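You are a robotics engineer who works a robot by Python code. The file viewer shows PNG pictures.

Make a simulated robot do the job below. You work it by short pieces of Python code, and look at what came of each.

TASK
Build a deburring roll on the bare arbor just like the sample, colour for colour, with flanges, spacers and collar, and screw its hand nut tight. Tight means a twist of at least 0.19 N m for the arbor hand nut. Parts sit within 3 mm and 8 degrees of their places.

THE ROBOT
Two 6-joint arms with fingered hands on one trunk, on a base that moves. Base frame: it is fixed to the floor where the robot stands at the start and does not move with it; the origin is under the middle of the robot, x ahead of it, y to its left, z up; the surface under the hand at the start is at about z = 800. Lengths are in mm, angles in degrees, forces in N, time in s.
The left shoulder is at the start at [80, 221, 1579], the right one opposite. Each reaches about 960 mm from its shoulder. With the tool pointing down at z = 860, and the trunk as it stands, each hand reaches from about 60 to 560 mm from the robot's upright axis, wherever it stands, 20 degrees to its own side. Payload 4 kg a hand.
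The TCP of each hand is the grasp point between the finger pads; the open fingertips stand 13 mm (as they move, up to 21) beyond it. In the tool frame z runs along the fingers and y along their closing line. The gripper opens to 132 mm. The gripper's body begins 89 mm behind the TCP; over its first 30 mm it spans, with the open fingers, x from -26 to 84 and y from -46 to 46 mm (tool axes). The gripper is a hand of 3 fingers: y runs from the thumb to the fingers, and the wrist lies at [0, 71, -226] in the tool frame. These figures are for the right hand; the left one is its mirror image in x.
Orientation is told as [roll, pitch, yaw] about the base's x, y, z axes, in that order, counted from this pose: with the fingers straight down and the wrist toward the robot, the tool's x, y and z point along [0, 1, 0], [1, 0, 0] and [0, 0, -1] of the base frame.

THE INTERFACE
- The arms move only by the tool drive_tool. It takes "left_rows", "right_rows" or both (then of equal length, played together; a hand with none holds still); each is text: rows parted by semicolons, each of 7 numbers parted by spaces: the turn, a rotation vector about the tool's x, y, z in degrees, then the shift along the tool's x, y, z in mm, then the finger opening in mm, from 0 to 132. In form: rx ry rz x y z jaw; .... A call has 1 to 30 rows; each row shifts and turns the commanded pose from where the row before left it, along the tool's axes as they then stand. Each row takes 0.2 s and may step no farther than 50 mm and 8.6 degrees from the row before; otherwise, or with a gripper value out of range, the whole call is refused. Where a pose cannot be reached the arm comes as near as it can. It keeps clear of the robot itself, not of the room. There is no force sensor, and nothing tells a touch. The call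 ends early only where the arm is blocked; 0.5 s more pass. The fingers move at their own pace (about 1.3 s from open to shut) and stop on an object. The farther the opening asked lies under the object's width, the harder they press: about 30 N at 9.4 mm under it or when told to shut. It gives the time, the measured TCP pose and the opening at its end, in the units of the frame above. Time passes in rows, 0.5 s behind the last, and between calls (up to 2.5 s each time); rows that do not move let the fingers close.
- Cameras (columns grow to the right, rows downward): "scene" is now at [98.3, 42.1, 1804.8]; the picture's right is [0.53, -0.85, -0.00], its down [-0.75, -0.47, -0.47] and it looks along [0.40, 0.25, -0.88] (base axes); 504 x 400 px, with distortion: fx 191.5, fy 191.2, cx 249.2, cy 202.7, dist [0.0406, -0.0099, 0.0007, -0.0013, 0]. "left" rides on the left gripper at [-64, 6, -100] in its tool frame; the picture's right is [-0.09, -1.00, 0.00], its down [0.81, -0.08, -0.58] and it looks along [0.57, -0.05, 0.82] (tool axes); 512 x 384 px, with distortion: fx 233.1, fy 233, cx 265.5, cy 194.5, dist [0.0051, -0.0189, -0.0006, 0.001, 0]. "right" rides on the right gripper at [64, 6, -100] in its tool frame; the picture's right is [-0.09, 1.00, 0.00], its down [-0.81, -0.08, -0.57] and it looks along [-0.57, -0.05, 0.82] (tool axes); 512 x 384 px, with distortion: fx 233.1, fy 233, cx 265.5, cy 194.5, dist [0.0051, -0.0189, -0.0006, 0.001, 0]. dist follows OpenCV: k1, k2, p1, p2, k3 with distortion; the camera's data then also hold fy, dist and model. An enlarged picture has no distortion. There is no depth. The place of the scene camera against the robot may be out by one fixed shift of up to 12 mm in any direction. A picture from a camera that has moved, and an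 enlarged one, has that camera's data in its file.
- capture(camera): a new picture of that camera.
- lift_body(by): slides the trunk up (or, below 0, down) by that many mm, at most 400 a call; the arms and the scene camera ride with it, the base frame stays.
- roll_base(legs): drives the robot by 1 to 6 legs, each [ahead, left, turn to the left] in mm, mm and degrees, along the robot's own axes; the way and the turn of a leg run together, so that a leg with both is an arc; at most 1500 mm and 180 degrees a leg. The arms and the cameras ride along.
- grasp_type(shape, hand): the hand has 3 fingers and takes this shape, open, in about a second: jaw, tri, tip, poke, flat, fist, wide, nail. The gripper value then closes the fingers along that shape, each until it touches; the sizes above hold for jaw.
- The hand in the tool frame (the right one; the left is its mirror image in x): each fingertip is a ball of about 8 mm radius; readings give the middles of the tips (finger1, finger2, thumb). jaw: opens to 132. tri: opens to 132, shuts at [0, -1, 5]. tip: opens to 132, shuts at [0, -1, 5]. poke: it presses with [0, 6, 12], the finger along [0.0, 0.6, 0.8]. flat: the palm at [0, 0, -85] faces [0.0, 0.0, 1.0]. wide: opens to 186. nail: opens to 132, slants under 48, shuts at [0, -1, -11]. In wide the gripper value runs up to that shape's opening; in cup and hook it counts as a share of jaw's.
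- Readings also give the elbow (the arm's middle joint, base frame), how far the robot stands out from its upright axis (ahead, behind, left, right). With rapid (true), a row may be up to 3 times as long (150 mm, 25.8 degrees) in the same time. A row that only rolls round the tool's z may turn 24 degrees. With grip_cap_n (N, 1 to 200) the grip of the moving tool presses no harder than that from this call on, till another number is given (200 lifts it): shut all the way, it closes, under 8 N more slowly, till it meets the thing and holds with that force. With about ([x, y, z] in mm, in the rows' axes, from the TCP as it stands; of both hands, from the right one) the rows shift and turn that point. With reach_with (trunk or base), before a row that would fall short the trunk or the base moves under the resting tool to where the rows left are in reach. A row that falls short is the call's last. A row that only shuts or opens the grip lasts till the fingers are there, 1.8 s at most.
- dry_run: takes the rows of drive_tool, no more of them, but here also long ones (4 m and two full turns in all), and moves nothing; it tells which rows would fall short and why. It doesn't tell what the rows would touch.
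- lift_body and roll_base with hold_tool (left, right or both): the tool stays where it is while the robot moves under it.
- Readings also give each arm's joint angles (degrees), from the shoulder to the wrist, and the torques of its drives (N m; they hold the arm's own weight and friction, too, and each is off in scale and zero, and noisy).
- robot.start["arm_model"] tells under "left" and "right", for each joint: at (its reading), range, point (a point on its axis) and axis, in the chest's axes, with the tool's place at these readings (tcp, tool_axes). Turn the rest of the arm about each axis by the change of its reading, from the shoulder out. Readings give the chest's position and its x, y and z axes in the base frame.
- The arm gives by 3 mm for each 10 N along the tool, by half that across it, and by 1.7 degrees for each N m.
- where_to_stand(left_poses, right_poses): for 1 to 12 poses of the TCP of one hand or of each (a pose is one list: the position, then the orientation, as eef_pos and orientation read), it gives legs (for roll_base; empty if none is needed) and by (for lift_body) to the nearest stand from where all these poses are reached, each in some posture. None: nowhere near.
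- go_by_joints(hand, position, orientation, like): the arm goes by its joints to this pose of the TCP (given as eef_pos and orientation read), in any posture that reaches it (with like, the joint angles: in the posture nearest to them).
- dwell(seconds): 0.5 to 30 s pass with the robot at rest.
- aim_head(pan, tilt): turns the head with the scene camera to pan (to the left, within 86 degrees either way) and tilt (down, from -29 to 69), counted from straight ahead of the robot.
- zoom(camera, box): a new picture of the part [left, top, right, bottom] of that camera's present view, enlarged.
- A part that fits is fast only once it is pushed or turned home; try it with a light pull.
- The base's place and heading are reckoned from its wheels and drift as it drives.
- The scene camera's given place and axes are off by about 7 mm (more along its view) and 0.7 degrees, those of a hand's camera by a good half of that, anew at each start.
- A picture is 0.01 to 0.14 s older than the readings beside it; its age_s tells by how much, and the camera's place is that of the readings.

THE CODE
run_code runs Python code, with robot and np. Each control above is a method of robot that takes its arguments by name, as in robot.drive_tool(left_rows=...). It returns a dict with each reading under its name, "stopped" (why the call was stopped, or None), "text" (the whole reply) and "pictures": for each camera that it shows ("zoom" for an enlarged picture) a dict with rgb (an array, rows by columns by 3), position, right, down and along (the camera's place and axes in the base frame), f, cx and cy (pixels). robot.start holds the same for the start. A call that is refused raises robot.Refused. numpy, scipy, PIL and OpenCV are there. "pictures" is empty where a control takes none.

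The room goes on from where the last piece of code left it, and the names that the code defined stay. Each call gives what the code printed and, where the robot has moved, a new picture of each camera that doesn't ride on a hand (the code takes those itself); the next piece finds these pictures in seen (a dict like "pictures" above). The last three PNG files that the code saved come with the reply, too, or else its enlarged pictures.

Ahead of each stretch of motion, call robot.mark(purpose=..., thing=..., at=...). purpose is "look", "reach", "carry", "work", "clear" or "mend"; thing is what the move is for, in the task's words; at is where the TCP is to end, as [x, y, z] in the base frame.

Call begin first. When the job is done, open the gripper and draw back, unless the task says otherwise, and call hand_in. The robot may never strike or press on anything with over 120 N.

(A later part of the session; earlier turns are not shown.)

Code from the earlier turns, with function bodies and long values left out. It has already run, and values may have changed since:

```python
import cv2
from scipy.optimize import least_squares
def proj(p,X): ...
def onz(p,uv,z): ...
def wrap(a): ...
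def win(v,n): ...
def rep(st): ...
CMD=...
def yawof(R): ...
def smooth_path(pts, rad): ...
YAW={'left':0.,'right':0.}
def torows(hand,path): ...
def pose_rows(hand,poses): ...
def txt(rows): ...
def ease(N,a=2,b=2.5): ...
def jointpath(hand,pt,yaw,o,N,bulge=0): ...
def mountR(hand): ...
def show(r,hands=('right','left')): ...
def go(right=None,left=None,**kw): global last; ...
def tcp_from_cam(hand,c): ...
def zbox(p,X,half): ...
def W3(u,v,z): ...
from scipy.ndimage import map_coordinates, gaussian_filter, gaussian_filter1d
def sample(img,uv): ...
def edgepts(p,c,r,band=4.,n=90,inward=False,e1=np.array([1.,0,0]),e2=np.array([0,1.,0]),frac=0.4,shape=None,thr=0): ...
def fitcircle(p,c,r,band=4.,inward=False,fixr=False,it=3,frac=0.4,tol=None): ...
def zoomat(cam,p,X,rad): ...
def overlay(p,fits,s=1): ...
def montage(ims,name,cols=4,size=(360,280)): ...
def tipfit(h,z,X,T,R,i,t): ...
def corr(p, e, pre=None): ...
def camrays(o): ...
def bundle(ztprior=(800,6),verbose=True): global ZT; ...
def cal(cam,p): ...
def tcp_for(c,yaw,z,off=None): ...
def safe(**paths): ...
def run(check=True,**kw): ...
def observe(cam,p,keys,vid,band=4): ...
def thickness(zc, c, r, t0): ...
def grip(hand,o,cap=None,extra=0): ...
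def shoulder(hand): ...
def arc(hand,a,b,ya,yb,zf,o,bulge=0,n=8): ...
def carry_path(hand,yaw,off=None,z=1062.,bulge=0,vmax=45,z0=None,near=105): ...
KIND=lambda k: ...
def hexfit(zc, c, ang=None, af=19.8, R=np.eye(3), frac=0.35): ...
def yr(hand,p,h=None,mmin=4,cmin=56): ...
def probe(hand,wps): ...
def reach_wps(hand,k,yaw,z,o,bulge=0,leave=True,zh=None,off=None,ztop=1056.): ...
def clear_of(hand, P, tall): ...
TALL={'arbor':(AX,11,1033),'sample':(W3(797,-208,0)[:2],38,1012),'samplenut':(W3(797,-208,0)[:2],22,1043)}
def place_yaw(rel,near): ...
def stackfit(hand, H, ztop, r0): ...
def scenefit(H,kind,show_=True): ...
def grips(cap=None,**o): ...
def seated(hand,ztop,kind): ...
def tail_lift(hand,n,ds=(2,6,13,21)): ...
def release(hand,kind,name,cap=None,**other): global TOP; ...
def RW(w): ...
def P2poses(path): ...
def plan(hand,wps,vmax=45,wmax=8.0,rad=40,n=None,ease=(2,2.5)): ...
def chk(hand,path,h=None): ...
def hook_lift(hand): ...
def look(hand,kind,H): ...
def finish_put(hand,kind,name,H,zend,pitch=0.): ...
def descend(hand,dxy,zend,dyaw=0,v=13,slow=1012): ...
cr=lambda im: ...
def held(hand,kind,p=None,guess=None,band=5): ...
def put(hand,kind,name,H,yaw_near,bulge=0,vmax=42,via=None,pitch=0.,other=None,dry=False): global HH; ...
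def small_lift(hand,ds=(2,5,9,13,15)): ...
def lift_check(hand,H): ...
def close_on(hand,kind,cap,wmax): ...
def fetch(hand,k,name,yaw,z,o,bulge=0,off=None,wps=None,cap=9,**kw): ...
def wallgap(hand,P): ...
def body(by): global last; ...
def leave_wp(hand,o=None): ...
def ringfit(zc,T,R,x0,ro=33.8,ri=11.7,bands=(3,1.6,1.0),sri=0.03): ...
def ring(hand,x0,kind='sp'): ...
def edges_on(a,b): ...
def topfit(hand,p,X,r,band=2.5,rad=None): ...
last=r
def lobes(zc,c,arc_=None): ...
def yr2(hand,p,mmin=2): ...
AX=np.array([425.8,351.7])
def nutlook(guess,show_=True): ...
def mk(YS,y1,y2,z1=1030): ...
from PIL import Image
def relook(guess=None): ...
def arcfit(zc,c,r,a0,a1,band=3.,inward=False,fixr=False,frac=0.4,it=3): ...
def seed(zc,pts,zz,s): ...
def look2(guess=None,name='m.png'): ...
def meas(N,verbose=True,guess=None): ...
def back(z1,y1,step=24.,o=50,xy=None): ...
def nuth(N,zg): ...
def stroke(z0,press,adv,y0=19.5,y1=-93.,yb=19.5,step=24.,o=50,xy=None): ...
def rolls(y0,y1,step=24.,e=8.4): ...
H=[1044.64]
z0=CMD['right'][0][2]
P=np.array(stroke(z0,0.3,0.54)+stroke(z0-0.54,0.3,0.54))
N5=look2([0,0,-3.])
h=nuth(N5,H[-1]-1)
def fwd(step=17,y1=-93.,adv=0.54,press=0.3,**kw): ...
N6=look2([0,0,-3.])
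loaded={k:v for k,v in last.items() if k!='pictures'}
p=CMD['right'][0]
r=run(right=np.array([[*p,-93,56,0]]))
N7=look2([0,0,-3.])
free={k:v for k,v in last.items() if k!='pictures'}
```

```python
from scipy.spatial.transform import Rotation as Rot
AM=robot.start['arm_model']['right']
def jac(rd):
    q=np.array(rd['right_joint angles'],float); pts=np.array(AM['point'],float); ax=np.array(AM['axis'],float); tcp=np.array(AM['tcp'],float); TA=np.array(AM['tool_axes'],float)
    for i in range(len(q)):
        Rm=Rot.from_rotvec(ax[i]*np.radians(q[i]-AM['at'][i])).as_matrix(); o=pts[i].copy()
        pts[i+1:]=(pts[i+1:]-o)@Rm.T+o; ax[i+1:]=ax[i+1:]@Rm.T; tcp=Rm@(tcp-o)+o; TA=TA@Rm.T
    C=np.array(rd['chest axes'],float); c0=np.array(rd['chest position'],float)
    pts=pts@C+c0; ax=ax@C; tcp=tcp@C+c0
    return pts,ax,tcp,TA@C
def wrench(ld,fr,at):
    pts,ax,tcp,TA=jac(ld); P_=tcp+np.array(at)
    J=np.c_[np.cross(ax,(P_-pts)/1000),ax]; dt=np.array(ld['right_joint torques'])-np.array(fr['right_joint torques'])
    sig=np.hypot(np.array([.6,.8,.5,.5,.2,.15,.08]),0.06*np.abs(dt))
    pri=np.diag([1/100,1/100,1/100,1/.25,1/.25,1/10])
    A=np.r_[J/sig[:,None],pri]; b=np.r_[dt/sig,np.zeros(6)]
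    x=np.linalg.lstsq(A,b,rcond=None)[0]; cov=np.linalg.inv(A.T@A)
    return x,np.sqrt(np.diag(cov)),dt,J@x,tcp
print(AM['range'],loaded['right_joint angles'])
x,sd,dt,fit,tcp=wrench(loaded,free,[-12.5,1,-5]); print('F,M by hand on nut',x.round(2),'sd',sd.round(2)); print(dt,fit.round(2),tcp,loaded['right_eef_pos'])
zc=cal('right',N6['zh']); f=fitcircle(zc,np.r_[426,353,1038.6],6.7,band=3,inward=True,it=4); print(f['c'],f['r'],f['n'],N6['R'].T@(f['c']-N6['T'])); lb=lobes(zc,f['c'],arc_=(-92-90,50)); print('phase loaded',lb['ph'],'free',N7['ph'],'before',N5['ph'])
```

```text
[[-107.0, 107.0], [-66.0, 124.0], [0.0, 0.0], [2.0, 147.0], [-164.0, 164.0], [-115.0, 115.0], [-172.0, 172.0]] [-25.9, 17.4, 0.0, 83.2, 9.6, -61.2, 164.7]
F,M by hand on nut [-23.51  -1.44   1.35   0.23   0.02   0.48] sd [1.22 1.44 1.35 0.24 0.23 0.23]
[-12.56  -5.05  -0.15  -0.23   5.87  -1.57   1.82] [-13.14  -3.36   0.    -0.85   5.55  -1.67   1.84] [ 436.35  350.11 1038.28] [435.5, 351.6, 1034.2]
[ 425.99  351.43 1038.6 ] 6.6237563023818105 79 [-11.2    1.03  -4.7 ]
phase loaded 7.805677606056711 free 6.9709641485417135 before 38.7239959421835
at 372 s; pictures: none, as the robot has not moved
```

```python
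p=CMD['right'][0].copy(); YG=-38.
P=np.array([[*p,y,52,0] for y in rolls(-93,YG,24)]+[[*p,YG,0,0]])
r=run(right=P,grip_cap_n=22)
def rd():
    return {k:v for k,v in last.items() if k!='pictures'}
def state(tag):
    N=look2([-0.8,-0.4,-3.3]); d=rd(); print(tag,'tq',d['right_joint torques'],'tips',d['right_fingertips'],'phase %.2f'%N['ph'],'yaw',d['right_orientation'][2],round(yawof(N['R']),2),'cmd',YAW['right']); return N,d
G0=state('gripped')
```

```text
Traceback (most recent call last):
  File "code22", line 31, in run
    if check and not safe(**paths): raise RuntimeError('not in reach')
                     ~~~~^^^^^^^^^
  File "code22", line 23, in safe
    m=chk(h,P); print(h,'rows',len(P),'min margin',np.nanmin(m[:,-1]).round(1),'nan',int(np.isnan(m[:,-1]).sum()))
  File "code54", line 15, in chk
    s=ik(hand,Rb.T@(w[:3]-c),Rb.T@RW(w))
  File "code8", line 31, in ik
    rg=np.array(AM[hand]['range']); mg=np.minimum(q-rg[:,0],rg[:,1]-q); mg[2]=999; mg[3]=min(mg[3],q4-20)
                ~~^^^^^^
KeyError: 'right'
at 372 s; pictures: none, as the robot has not moved
```

```python
AM=robot.start['arm_model']; AMR=AM['right']
def jac(d):
    q=np.array(d['right_joint angles'],float); pts=np.array(AMR['point'],float); ax=np.array(AMR['axis'],float); tcp=np.array(AMR['tcp'],float); TA=np.array(AMR['tool_axes'],float)
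    for i in range(len(q)):
        Rm=Rot.from_rotvec(ax[i]*np.radians(q[i]-AMR['at'][i])).as_matrix(); o=pts[i].copy()
        pts[i+1:]=(pts[i+1:]-o)@Rm.T+o; ax[i+1:]=ax[i+1:]@Rm.T; tcp=Rm@(tcp-o)+o; TA=TA@Rm.T
    C=np.array(d['chest axes'],float); c0=np.array(d['chest position'],float)
    return pts@C+c0,ax@C,tcp@C+c0,TA@C
print(loaded['chest axes'],free['chest axes'])
p=CMD['right'][0].copy(); YG=-38.
P=np.array([[*p,y,52,0] for y in rolls(-93,YG,24)]+[[*p,YG,0,0]])
r=run(right=P,grip_cap_n=22)
def rd_():
    return {k:v for k,v in last.items() if k!='pictures'}
def state(tag):
    N=look2([-0.8,-0.4,-3.3]); d=rd_(); print(tag,'tq',d['right_joint torques'],'tips',d['right_fingertips'],'phase %.2f'%N['ph'],'yaw',d['right_orientation'][2],round(yawof(N['R']),2),'cmd',YAW['right']); return N,d
G0=state('gripped')
```

```text
[[0.6653, 0.7465, -0.005], [-0.7466, 0.6653, 0.0013], [0.0042, 0.0029, 1.0]] [[0.6648, 0.747, -0.0016], [-0.747, 0.6648, -0.0009], [0.0004, 0.0018, 1.0]]
right rows 5 min margin 16.5 nan 0
t 374.4 stopped None chest [76.6, -103.4, 1585.0] base [78.2, -107.5, 48.2]
right pos [ 425.2  353.7 1035.1] ori [0.0, 0.2, -37.8] w 33.9 | meas-cmd [-1.63  3.18  0.68] q [-21.2, 24.7, 0.0, 71.9, 38.4, -84.1, 107.6]
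nut hole(tool) [-2.34  0.47 -3.3 ] r 6.73 77 lobe rel 0.9 r 18.24 66 | tcp-cmd [-0.39  1.93  0.78]
T [ 426.44  352.45 1035.2 ] [ -0.15   0.25 -37.91]
gripped tq [0.29, 22.23, -2.45, 4.61, 0.17, 0.09, -0.02] tips [[11.7, 22.1, 5.0], [-12.1, 23.9, 4.1], [-0.1, -24.0, 2.8]] phase 7.99 yaw -37.8 -37.91 cmd -38.0
at 374 s; pictures: scene, z.png, zs.png
```

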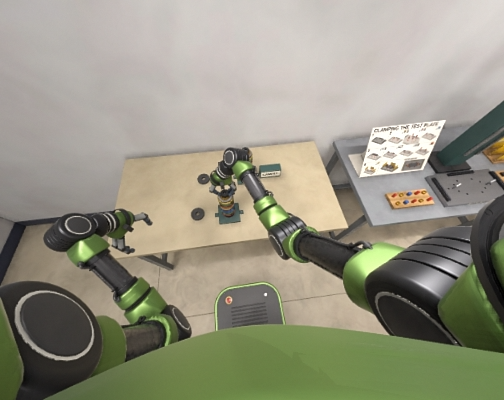

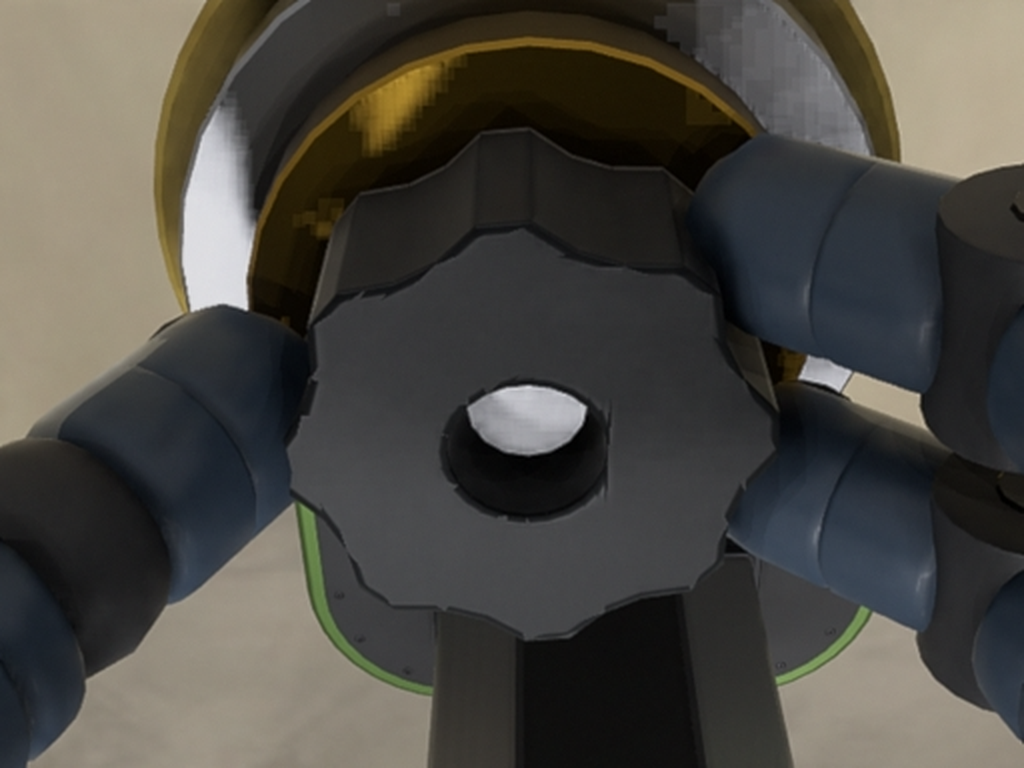

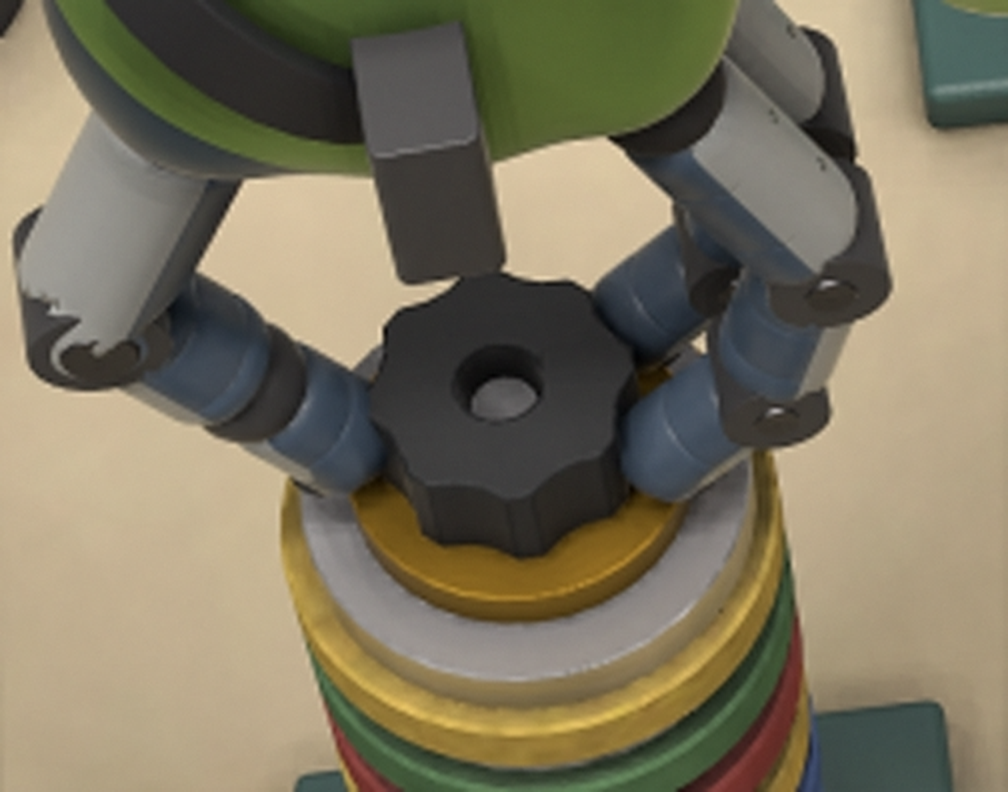

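```python
r=run(right=np.array([[*p,y,0,0] for y in(-41,-44)]))
G1=state('twist 6')
x,sd,dt,fit,tcp=wrench(G1[1],G0[1],[0,0,-5]); print('F,M',x.round(2),'sd',sd.round(2),dt.round(2))
```

```text
right rows 2 min margin 33.8 nan 0
t 375.5 stopped None chest [76.9, -103.5, 1585.0] base [78.3, -107.5, 48.2]
right pos [ 425.3  353.6 1035.1] ori [-0.2, 0.2, -43.0] w 33.5 | meas-cmd [-1.53  3.08  0.68] q [-21.4, 23.8, 0.0, 73.4, 37.1, -81.3, 112.3]
nut hole(tool) [-2.29  0.44 -3.3 ] r 6.73 76 lobe rel 5.6 r 18.22 66 | tcp-cmd [-0.94  2.21 -0.71]
T [ 425.88  352.73 1033.71] [ -0.17   0.18 -43.06]
twist 6 tq [0.98, 20.61, -2.55, 4.42, 0.23, 0.21, 0.36] tips [[11.7, 22.1, 5.0], [-11.6, 22.3, 5.8], [-0.1, -24.0, 2.8]] phase 7.56 yaw -43.0 -43.06 cmd -44.0
F,M [-0.26 -0.93 -0.93  0.12  0.07 -0.44] sd [0.88 1.22 1.2  0.23 0.21 0.13] [ 0.69 -1.62 -0.1  -0.19  0.06  0.12  0.38]
at 376 s; pictures: scene, z.png, zs.png
```

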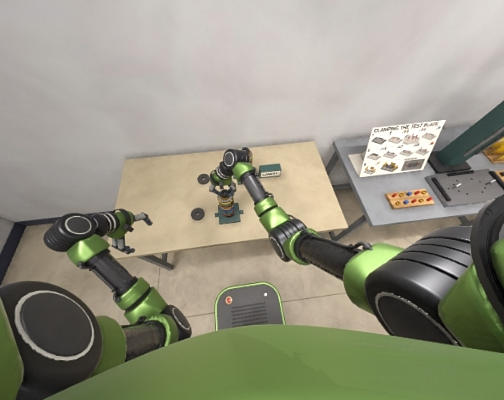

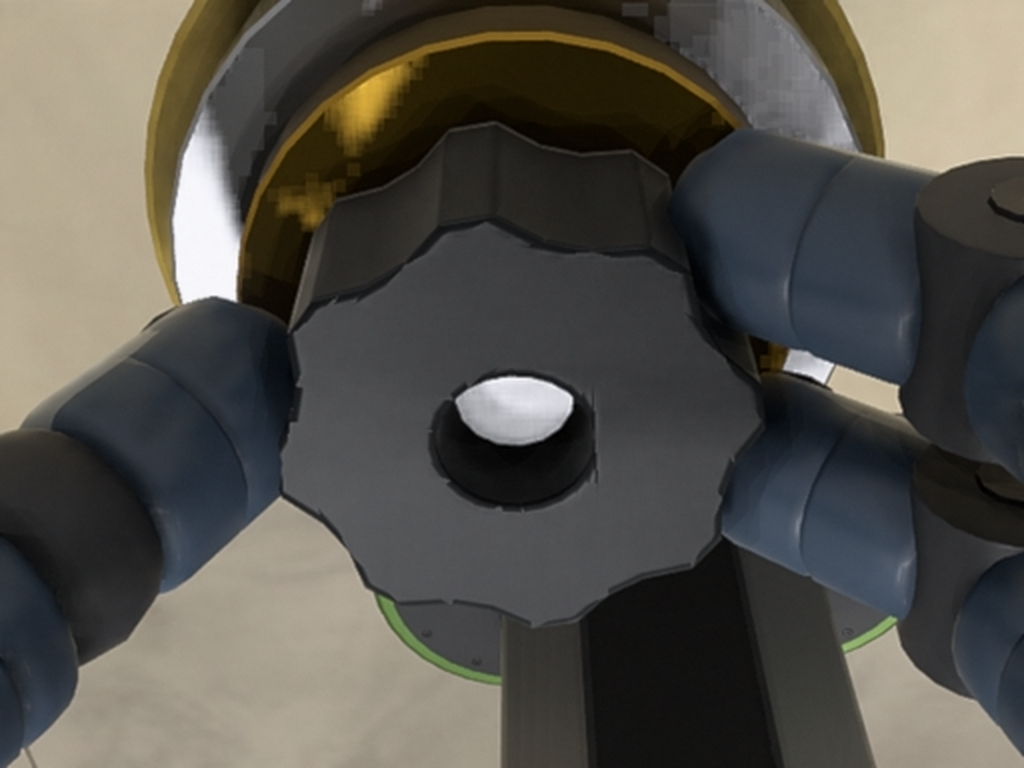

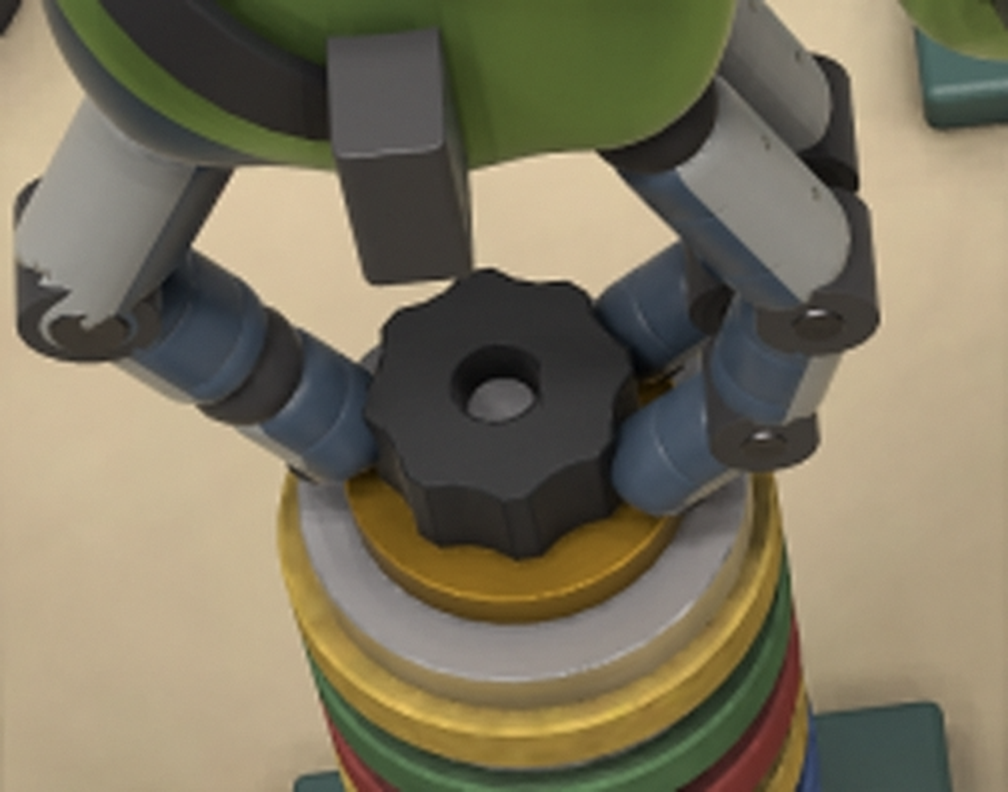

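```python
print(nuth(G0[0],1038.7),nuth(G1[0],1038.7))
s=robot.capture(camera='scene')['pictures']['scene']
SA=np.array([689.45,450.7])
za=zoomat('scene',cal('scene',s),np.r_[SA,1025],45); Image.fromarray(za['rgb']).resize((1008,792),Image.LANCZOS).save('za.png')
Image.fromarray(G1[0]['p']['rgb']).resize((1024,768),Image.LANCZOS).save('h.png')
l=robot.capture(camera='left')['pictures']['left']; Image.fromarray(l['rgb']).save('l.png')
print(proj(cal('left',l),np.array([[*AX,1020.]])))
```

```text
flange [425.26 351.06] 54 hole r 6.48 154 nut top z 1039.89 side -0.19
flange [425.01 351.22] 44 hole r 6.46 158 nut top z 1039.98 side -0.48
1039.8884686766617 1039.9837121577798
[[491.72 255.42]]
at 376 s; pictures: za.png, h.png, l.png
```

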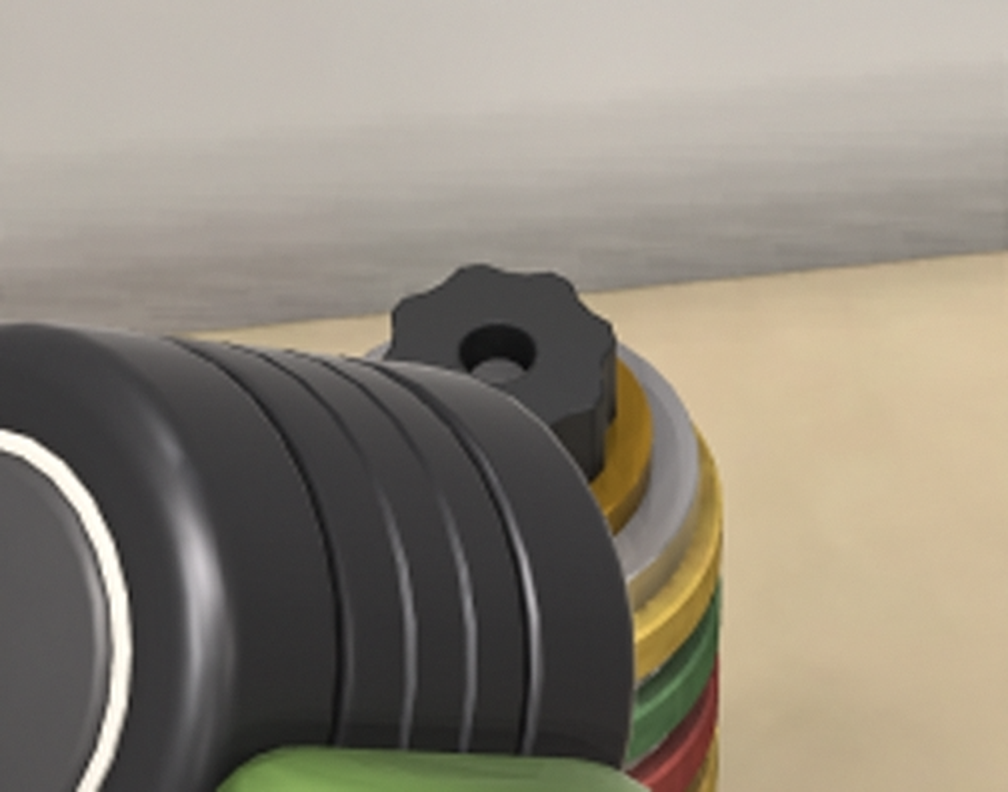

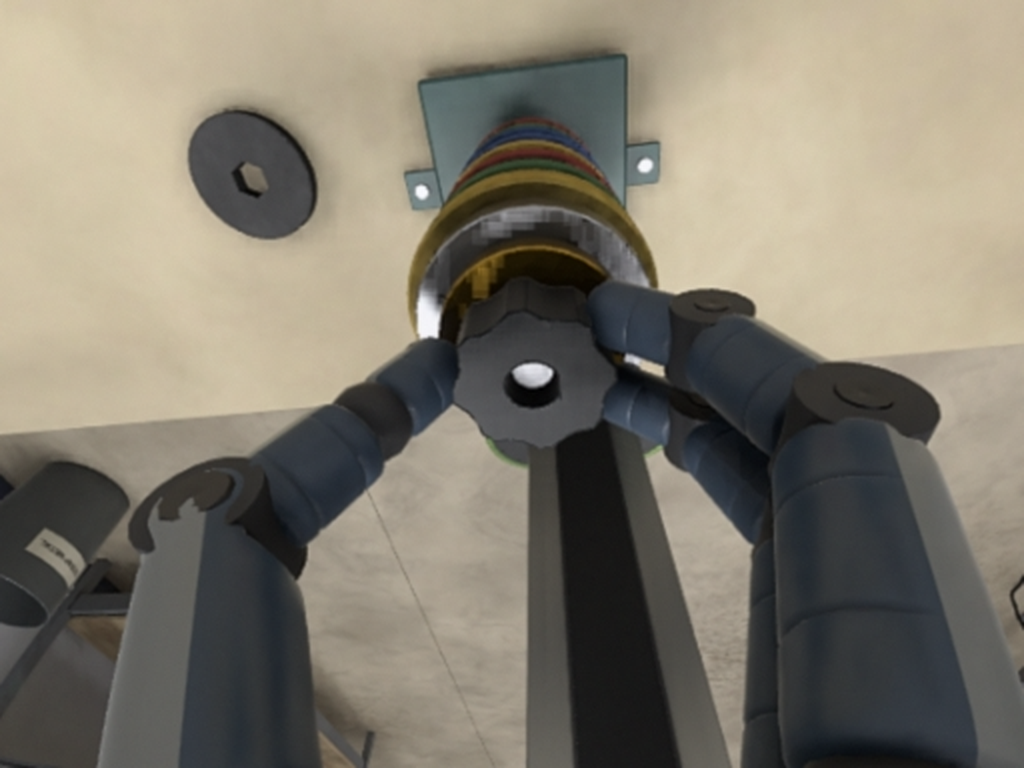

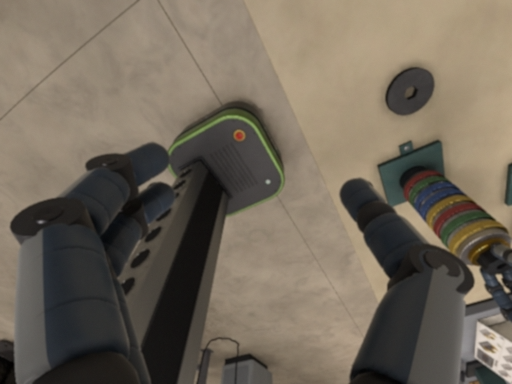

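```python
zl=robot.zoom(camera='left',box=[456,232,512,274])['pictures']['zoom']
im=np.clip(255*(zl['rgb']/255.)**0.65,0,255).astype(np.uint8)
Image.fromarray(im).resize((1024,768),Image.LANCZOS).save('l.png')
zl2=robot.zoom(camera='left',box=[372,160,512,290])['pictures']['zoom']
Image.fromarray(zl2['rgb']).resize((1024,int(1024*zl2['rgb'].shape[0]/zl2['rgb'].shape[1])),Image.LANCZOS).save('l2.png')
```

```text
at 376 s; pictures: l.png, l2.png
```

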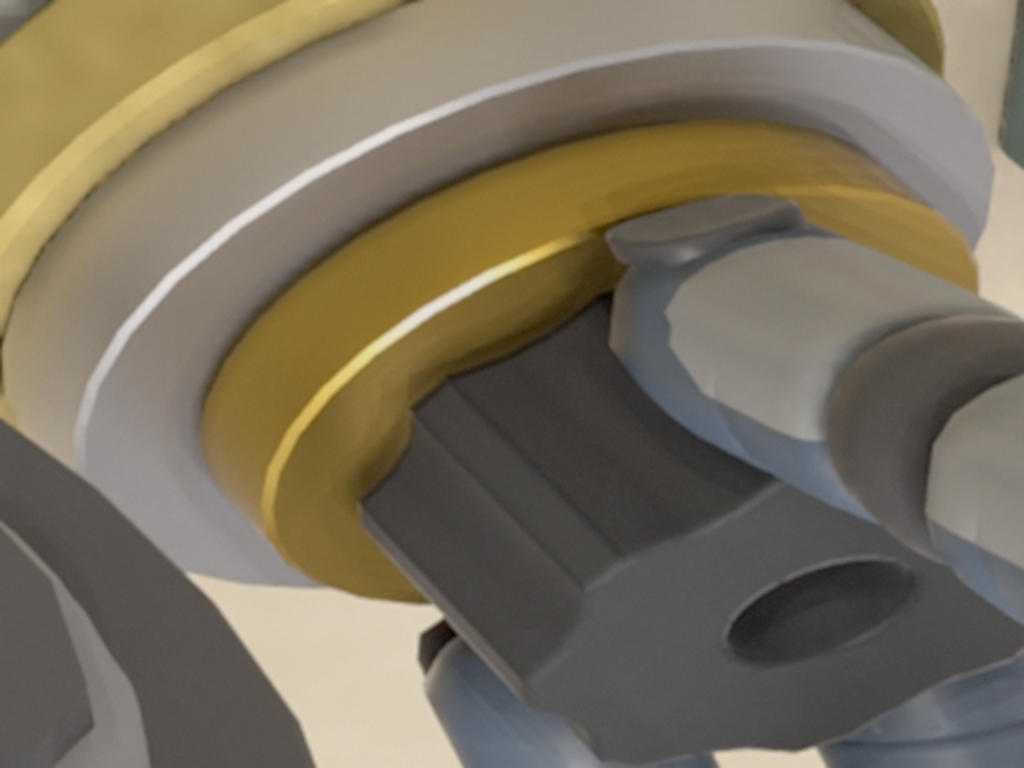

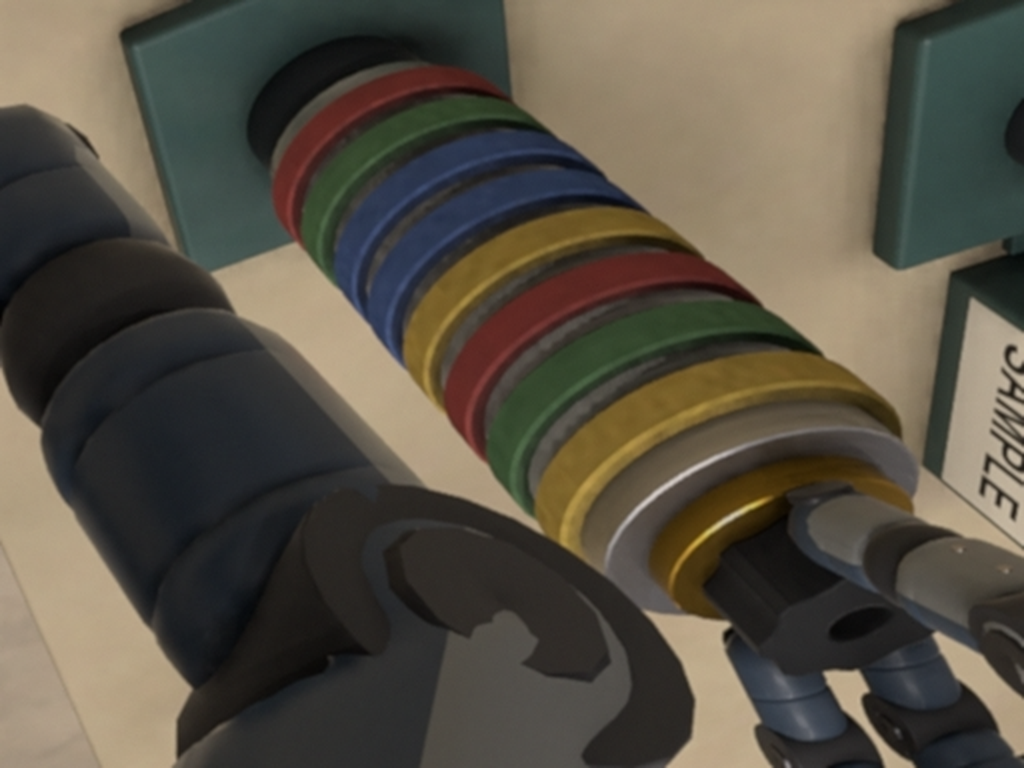

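```python
zlc=cal('left',zl); print(zl['rgb'].shape)
def pts(p,L,zz,s=2): return onz(p,(np.array(L,float)+.5)/s-.5,zz)
col=[(263,500),(286,428),(367,347),(478,277),(568,237),(820,187),(920,203),(976,270),(300,570),(420,603)]
X=pts(zlc,col,1018); x=least_squares(lambda x:np.hypot(X[:,0]-x[0],X[:,1]-x[1])-x[2],[*X[:,:2].mean(0),25]); print('collar',x.x.round(2),x.fun.round(2))
for g in(0,1,2):
    Y=pts(zlc,[(362,503),(413,410),(452,378),(605,293)],1018+g); print('gap',g,'crest radii',np.hypot(*(Y[:,:2]-x.x[:2]).T).round(2))
hole=[(727,635),(760,592),(850,558),(905,565),(917,585),(870,635),(775,667)]
for zt in(1037,1038,1039,1040):
    Y=pts(zlc,hole,zt); h=least_squares(lambda x:np.hypot(Y[:,0]-x[0],Y[:,1]-x[1])-x[2],[*Y[:,:2].mean(0),6]).x; print(zt,(h[:2]-x.x[:2]).round(2),h[2].round(2))
for zt in(1037,1038,1039,1040):
    Y=pts(zlc,[(527,690),(585,590),(622,556),(775,483)],zt); print('top',zt,np.hypot(*(Y[:,:2]-x.x[:2]).T).round(2))
print(zlc['position'])
```

```text
(384, 512, 3)
collar [426.04 351.32  25.61] [ 0.22  0.43 -0.06 -0.32 -0.35  0.06  0.39 -0.09  0.04 -0.31]
gap 0 crest radii [18.83 16.55 15.86 16.1 ]
gap 1 crest radii [19.23 17.99 17.54 17.85]
gap 2 crest radii [19.81 19.51 19.25 19.62]
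1037 [ 1.97 -0.99] 6.59
1038 [-0.05 -0.33] 6.55
1039 [-2.06  0.34] 6.52
1040 [-4.08  1.  ] 6.49
top 1037 [19.72 18.69 18.86 17.83]
top 1038 [20.34 20.37 20.73 19.8 ]
top 1039 [21.14 22.1  22.63 21.78]
top 1040 [22.11 23.89 24.55 23.77]
[  41.76  477.74 1228.61]
at 376 s; pictures: none, as the robot has not moved
```

```python
sc_=cal('scene',s); ims=[]
for nm,C in(('mine',AX),('sample',SA)):
    zz=zoomat('scene',sc_,np.r_[C,1036],24); zc=cal('scene',zz)
    f=fitcircle(zc,np.r_[C,1038],6.7,band=3,inward=True,it=4); o=zc['position']; u=(f['c']-o)[:2]; u/=np.linalg.norm(u)
    t_=np.linspace(-9,9,181); X=f['c']+np.r_[u,0]*t_[:,None]; v=sample(gaussian_filter(zz['rgb'].astype(float),(1,1,0)),proj(zc,X)).mean(1)
    g=np.gradient(v); k=(t_>-3)&(t_<5); te=t_[k][np.argmin(g[k])]
    tan=np.linalg.norm((f['c']-o)[:2])/(o[2]-1038)
    print(nm,'hole',f['c'].round(2),round(f['r'],2),'stud far edge',te.round(2),'depth',round((4.9-te)/tan,2))
    ims.append(np.clip(255*(zz['rgb']/255.)**0.7,0,255).astype(np.uint8))
Image.fromarray(np.hstack(ims)).save('m.png')
```

```text
mine hole [ 425.97  352.11 1038.  ] 6.43 stud far edge 0.4 depth 7.37
sample hole [ 688.56  451.22 1038.  ] 6.44 stud far edge -1.3 depth 6.64
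at 376 s; pictures: m.png
```

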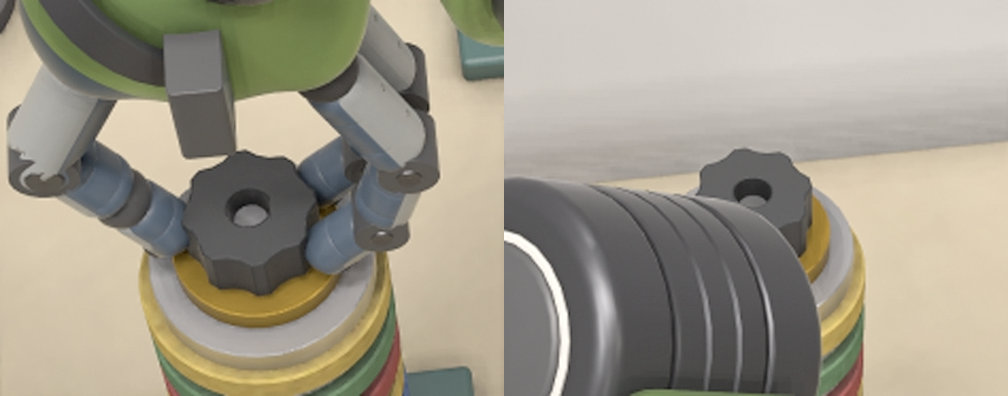

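```python
p=CMD['right'][0].copy()
t=W3(400,-270,1110)
Pc=plan('right',[(p[0],p[1],1085,-44,70),(*t,-44,80)],rad=30) if False else None
CMD_o=CMD['right'][2]
CMD['right'][2]=56.
Pc=plan('right',[(p[0],p[1],1085,-44,64),(*t,-44,80)],rad=30)
CMD['right'][2]=CMD_o
P=np.vstack([[*p,-44,56,0],Pc]); print(P.round(1)); print(clear_of('right',P[3:],{**TALL,'nut':(AX,21,1039)}), safe(right=P))
```

```text
[[ 426.8  350.5 1034.4  -44.    56.     0. ]
 [ 426.8  350.5 1044.8  -44.    57.6    0. ]
 [ 427.7  345.5 1075.2  -44.    62.7    0. ]
 [ 434.3  308.7 1089.4  -44.    66.8    0. ]
 [ 441.5  267.9 1093.8  -44.    69.6    0. ]
 [ 448.8  227.1 1098.1  -44.    72.4    0. ]
 [ 456.   186.3 1102.4  -44.    75.2    0. ]
 [ 462.9  147.6 1106.5  -44.    77.8    0. ]
 [ 467.3  123.1 1109.1  -44.    79.4    0. ]
 [ 468.7  115.  1110.   -44.    80.     0. ]]
right rows 10 min margin 6.4 nan 0
{'arbor': 43, 'sample': 233, 'samplenut': 227, 'sign0': 339, 'sign1': 351, 'sign2': 366, 'sign3': 382, 'stack': 56, 'nut': 35} True
at 376 s; pictures: scene
```

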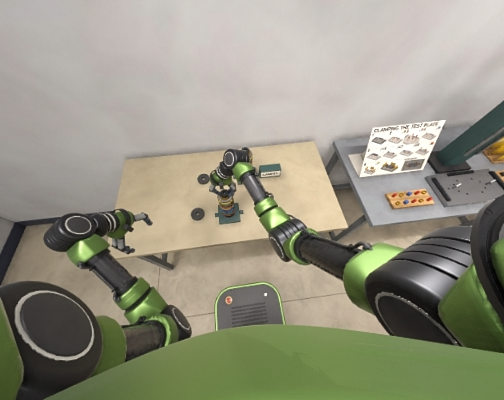

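```python
robot.mark(purpose='clear',thing='hand nut',at=[float(v) for v in t])
r=run(right=P)
s=robot.capture(camera='scene')['pictures']['scene']; sc_=cal('scene',s); ims=[]
for C in(AX,SA):
    zz=zoomat('scene',sc_,np.r_[C,945],125); ims.append(zz['rgb'])
Image.fromarray(np.hstack(ims)).resize((1512,594),Image.LANCZOS).save('m.png')
ims=[]
for C in(AX,SA):
    zz=zoomat('scene',sc_,np.r_[C,1022],42); ims.append(np.clip(255*(zz['rgb']/255.)**0.8,0,255).astype(np.uint8))
Image.fromarray(np.hstack(ims)).resize((1512,594),Image.LANCZOS).save('m2.png')
zt=robot.zoom(camera='scene',box=[105,110,355,270])['pictures']['zoom']; Image.fromarray(zt['rgb']).resize((1008,int(1008*zt['rgb'].shape[0]/zt['rgb'].shape[1])),Image.LANCZOS).save('t.png')
```

```text
right rows 10 min margin 6.4 nan 0
t 378.9 stopped None chest [77.5, -105.5, 1585.0] base [78.2, -107.5, 48.2]
right pos [ 469.   117.4 1110.2] ori [-0.2, 0.5, -43.9] w 77.3 | meas-cmd [0.29 2.44 0.2 ] q [-0.5, -1.7, 0.0, 119.9, 43.5, -109.5, 111.0]
at 379 s; pictures: scene, m.png, m2.png, t.png
```

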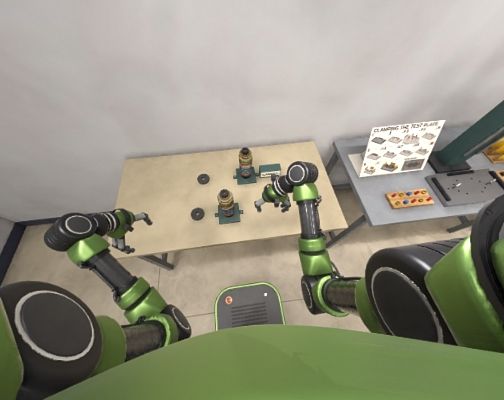

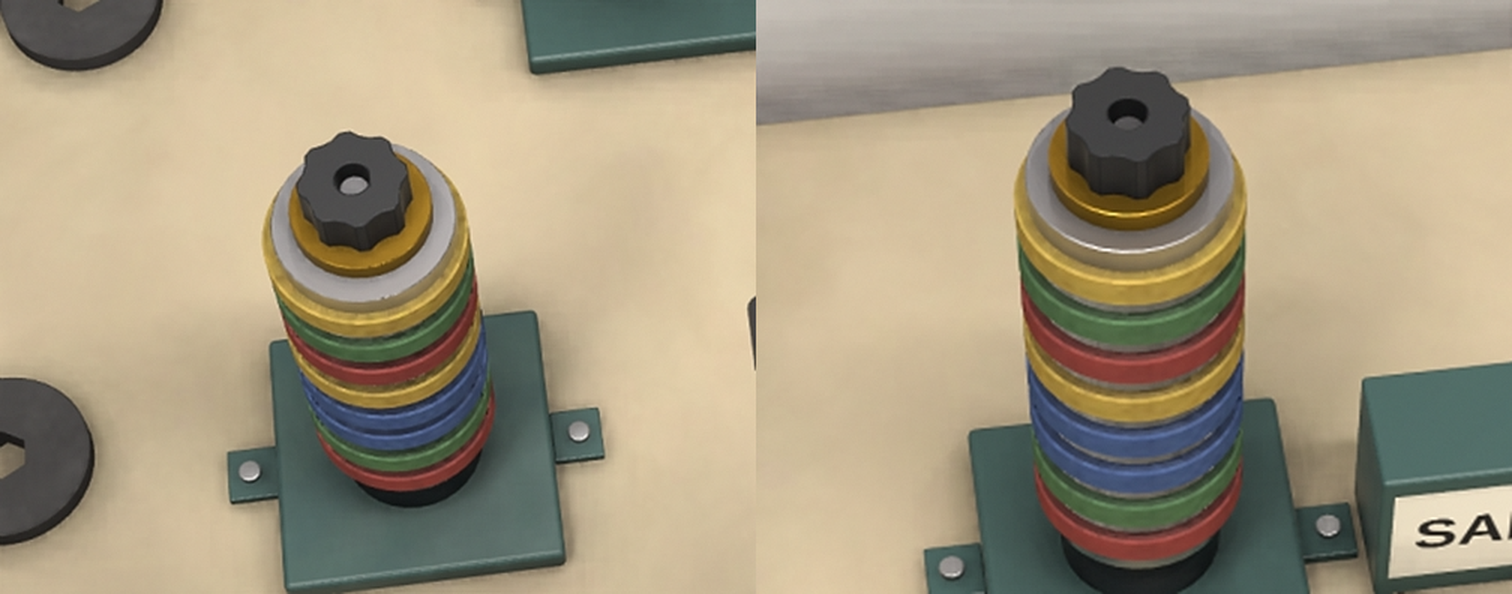

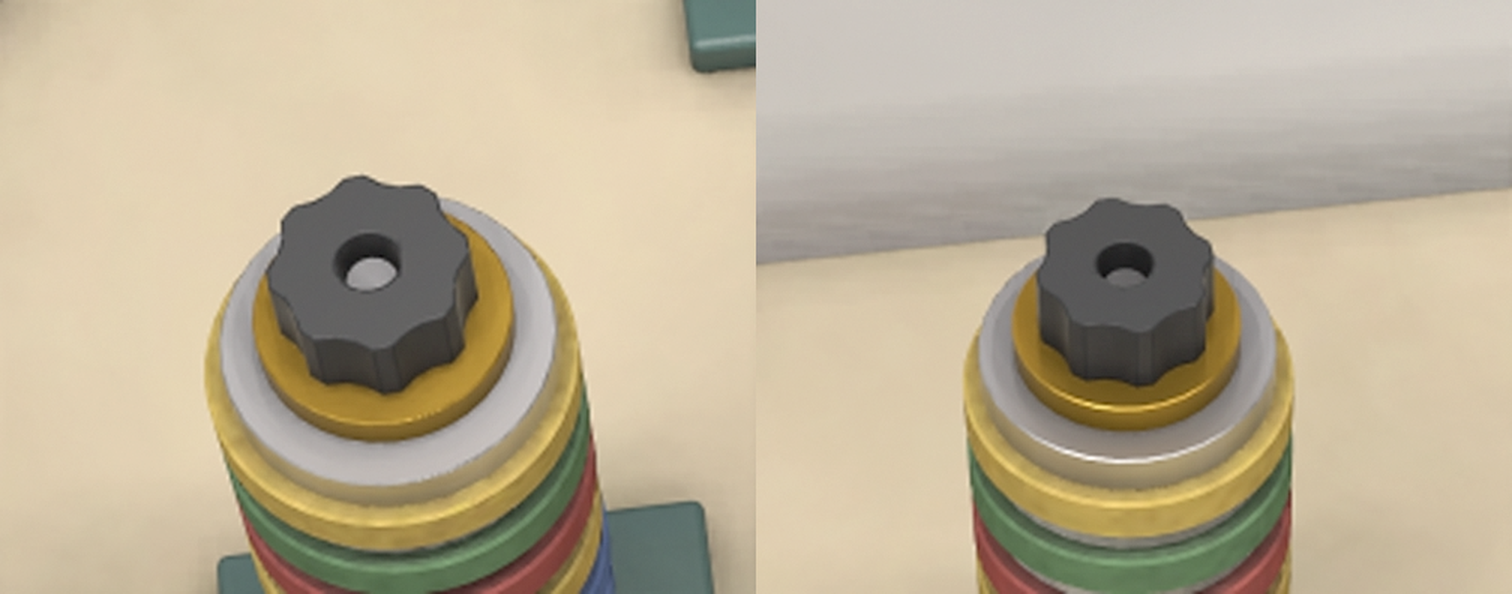

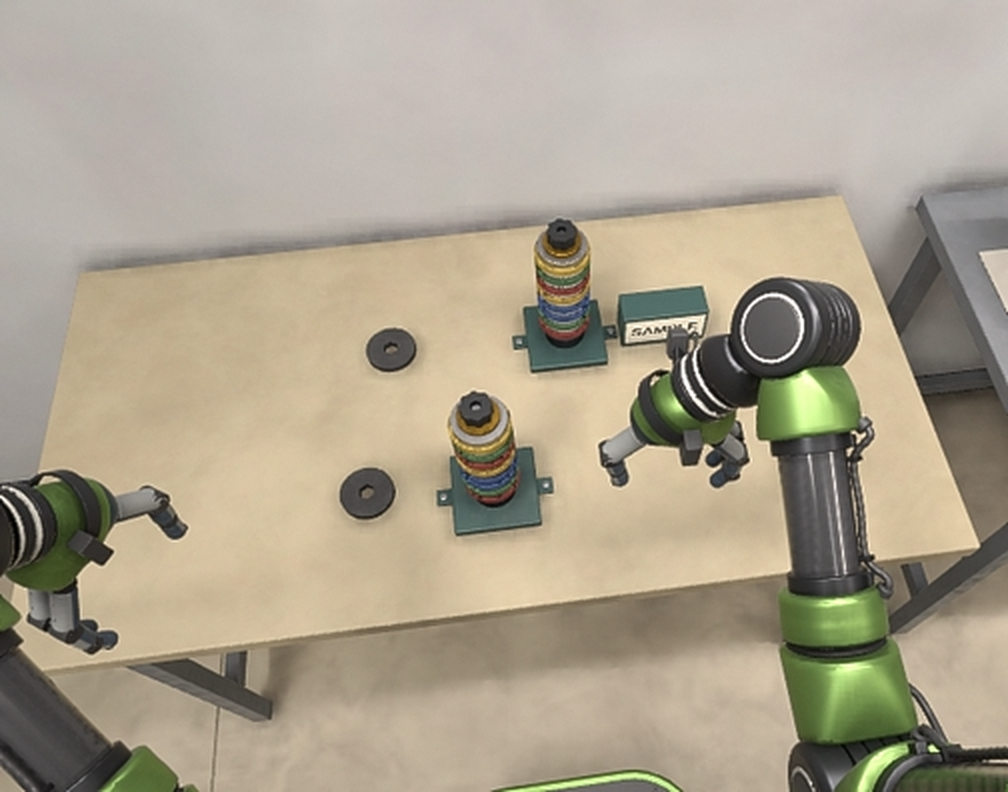

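```python
for nm,C in(('mine',AX),('sample',SA)):
    zz=zoomat('scene',sc_,np.r_[C,1022],42); zc=cal('scene',zz); o=zc['position']; a=np.degrees(np.arctan2(*(C-o[:2])[::-1]))
    f4=arcfit(zc,np.r_[C,1010],33.8,a+60,a+300,band=2.5); f5=arcfit(zc,np.r_[C,1038],6.7,0,0,band=2.5,inward=True)
    d=f5['c']-o; u=d[:2]/np.linalg.norm(d[:2]); k=((f4['c'][:2]-o[:2])@u)/np.linalg.norm(d[:2])
    lb=lobes(zc,f5['c'],arc_=(a,100))
    print(nm,'flange r %.2f n %d'%(f4['r'],f4['n']),'nut top above flange %.2f'%((o+k*d)[2]-1010),'lobe phase %.1f'%lb['ph'])
zc=cal('scene',G1[0]['zs']); f5=arcfit(zc,np.r_[AX,1038],6.7,0,0,band=2.5,inward=True); print('phase while twisted',round(lobes(zc,f5['c'],arc_=(55,100))['ph'],1))
```

```text
mine flange r 33.41 n 117 nut top above flange 30.13 lobe phase 6.7
sample flange r 33.70 n 103 nut top above flange 25.48 lobe phase 8.8
phase while twisted 6.7
at 379 s; pictures: 771_zoom.png, 772_zoom.png
```

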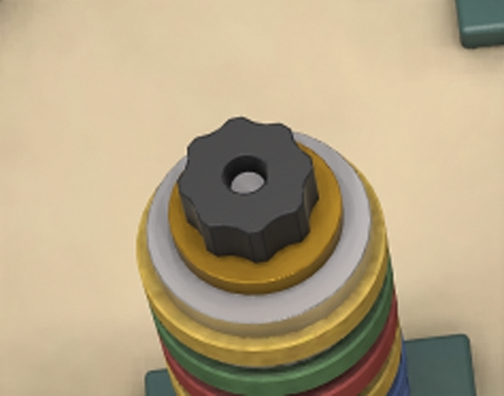

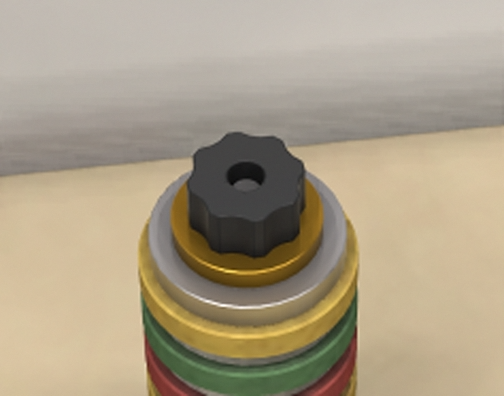

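```python
outs=[]
for nm,C in(('mine',AX),('sample',SA)):
    zz=zoomat('scene',sc_,np.r_[C,1022],42); zc=cal('scene',zz); o=zc['position']; a=np.degrees(np.arctan2(*(C-o[:2])[::-1]))
    f4=arcfit(zc,np.r_[C,1010],33.8,a+60,a+300,band=2.5); f5=arcfit(zc,np.r_[C,1038],6.7,0,0,band=2.5,inward=True)
    print(nm,'flange',f4['c'].round(2),round(f4['r'],2),'hole',f5['c'].round(2),round(f5['r'],2),f5['n'])
    im=cv2.resize(np.clip(255*(zz['rgb']/255.)**0.8,0,255).astype(np.uint8),None,fx=2,fy=2,interpolation=cv2.INTER_CUBIC)
    c=f5['c'][:2]; th=np.radians(np.arange(0,360,6))
    for r_,zt,colr in((6.5,1038,(255,0,255)),(25.9,1018,(0,255,255)),(25.9,1010,(0,0,255)),(34,1010,(255,0,0)),(38,1002,(0,160,0))):
        for q in proj(zc,np.c_[c[0]+r_*np.cos(th),c[1]+r_*np.sin(th),0*th+zt]): cv2.circle(im,tuple(np.round((q+.5)*2-.5).astype(int).tolist()),1,colr,-1)
    Image.fromarray(im).save(nm+'.png')
```

```text
mine flange [ 425.66  350.65 1010.  ] 33.42 hole [ 425.92  352.06 1038.  ] 6.43 177
sample flange [ 690.48  452.85 1010.  ] 33.7 hole [ 688.73  451.27 1038.  ] 6.37 176
at 379 s; pictures: mine.png, sample.png
```

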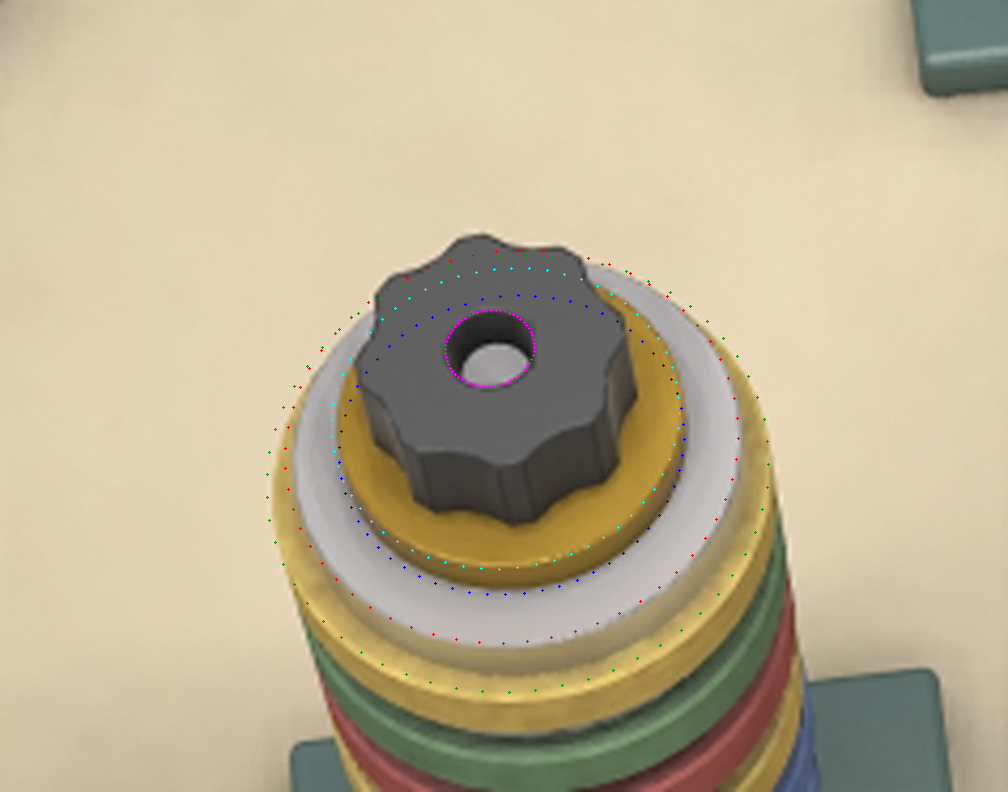

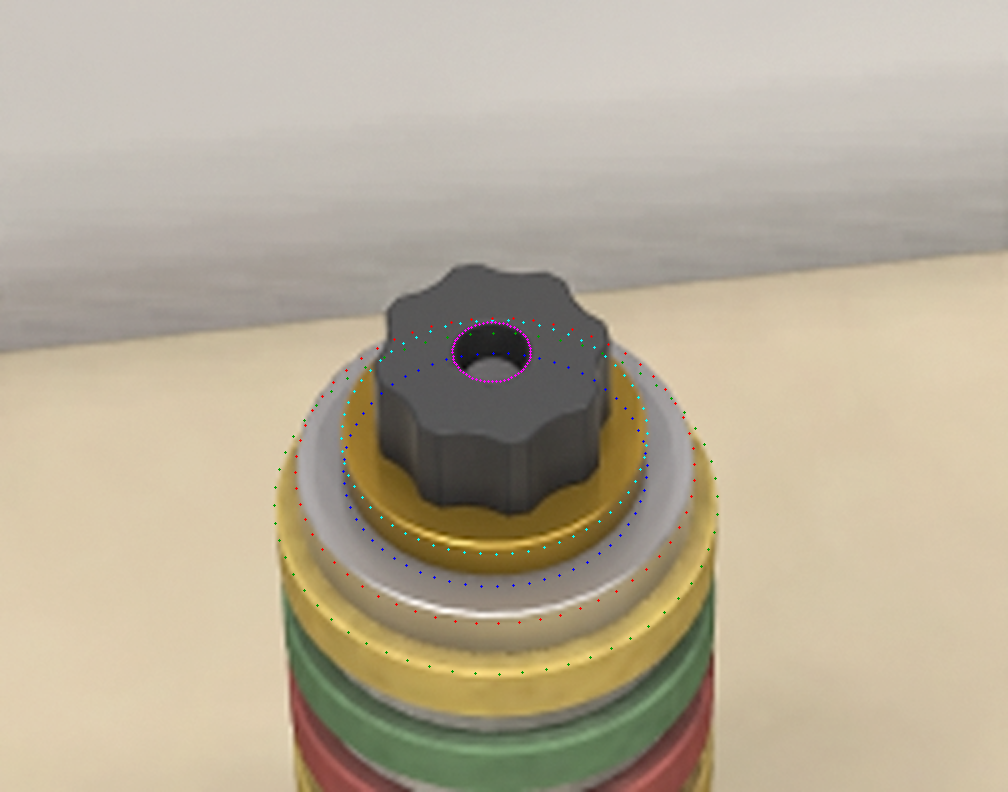

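```python
l=robot.capture(camera='left')['pictures']['left']
zl=robot.zoom(camera='left',box=[452,226,512,286])['pictures']['zoom']; zlc=cal('left',zl)
zm=cal('scene',zoomat('scene',sc_,np.r_[AX,1024],32)); zsa=cal('scene',zoomat('scene',sc_,np.r_[SA,1024],32))
# lobed outline from the close hand picture (top face, far side)
E=edgepts(N5['zc'],N5['f']['c'],18.8,band=3.0,n=720,frac=0.3,thr=1.0); d=E[:,:2]-N5['f']['c'][:2]; a=np.degrees(np.arctan2(d[:,1],d[:,0])); rr=np.hypot(*d.T); k=np.abs(wrap(a-(19.7-90)))<45
rel=np.abs((a[k]-N5['ph']+22.5)%45-22.5); TB=np.arange(0,23,2.5); RB=np.array([np.median(rr[k][np.abs(rel-b)<1.5]) for b in TB]); print(RB.round(2))
Image.fromarray(np.clip(255*(zl['rgb']/255.)**0.65,0,255).astype(np.uint8)).resize((1024,int(1024*zl['rgb'].shape[0]/zl['rgb'].shape[1])),Image.LANCZOS).save('l.png')
Image.fromarray(np.hstack([zm['rgb'],zsa['rgb']])).resize((1512,594),Image.LANCZOS).save('m.png')
```

```text
[19.59 19.61 19.61 19.27 18.76 18.37 17.99 17.69 17.66 17.69]
at 379 s; pictures: l.png, m.png
```

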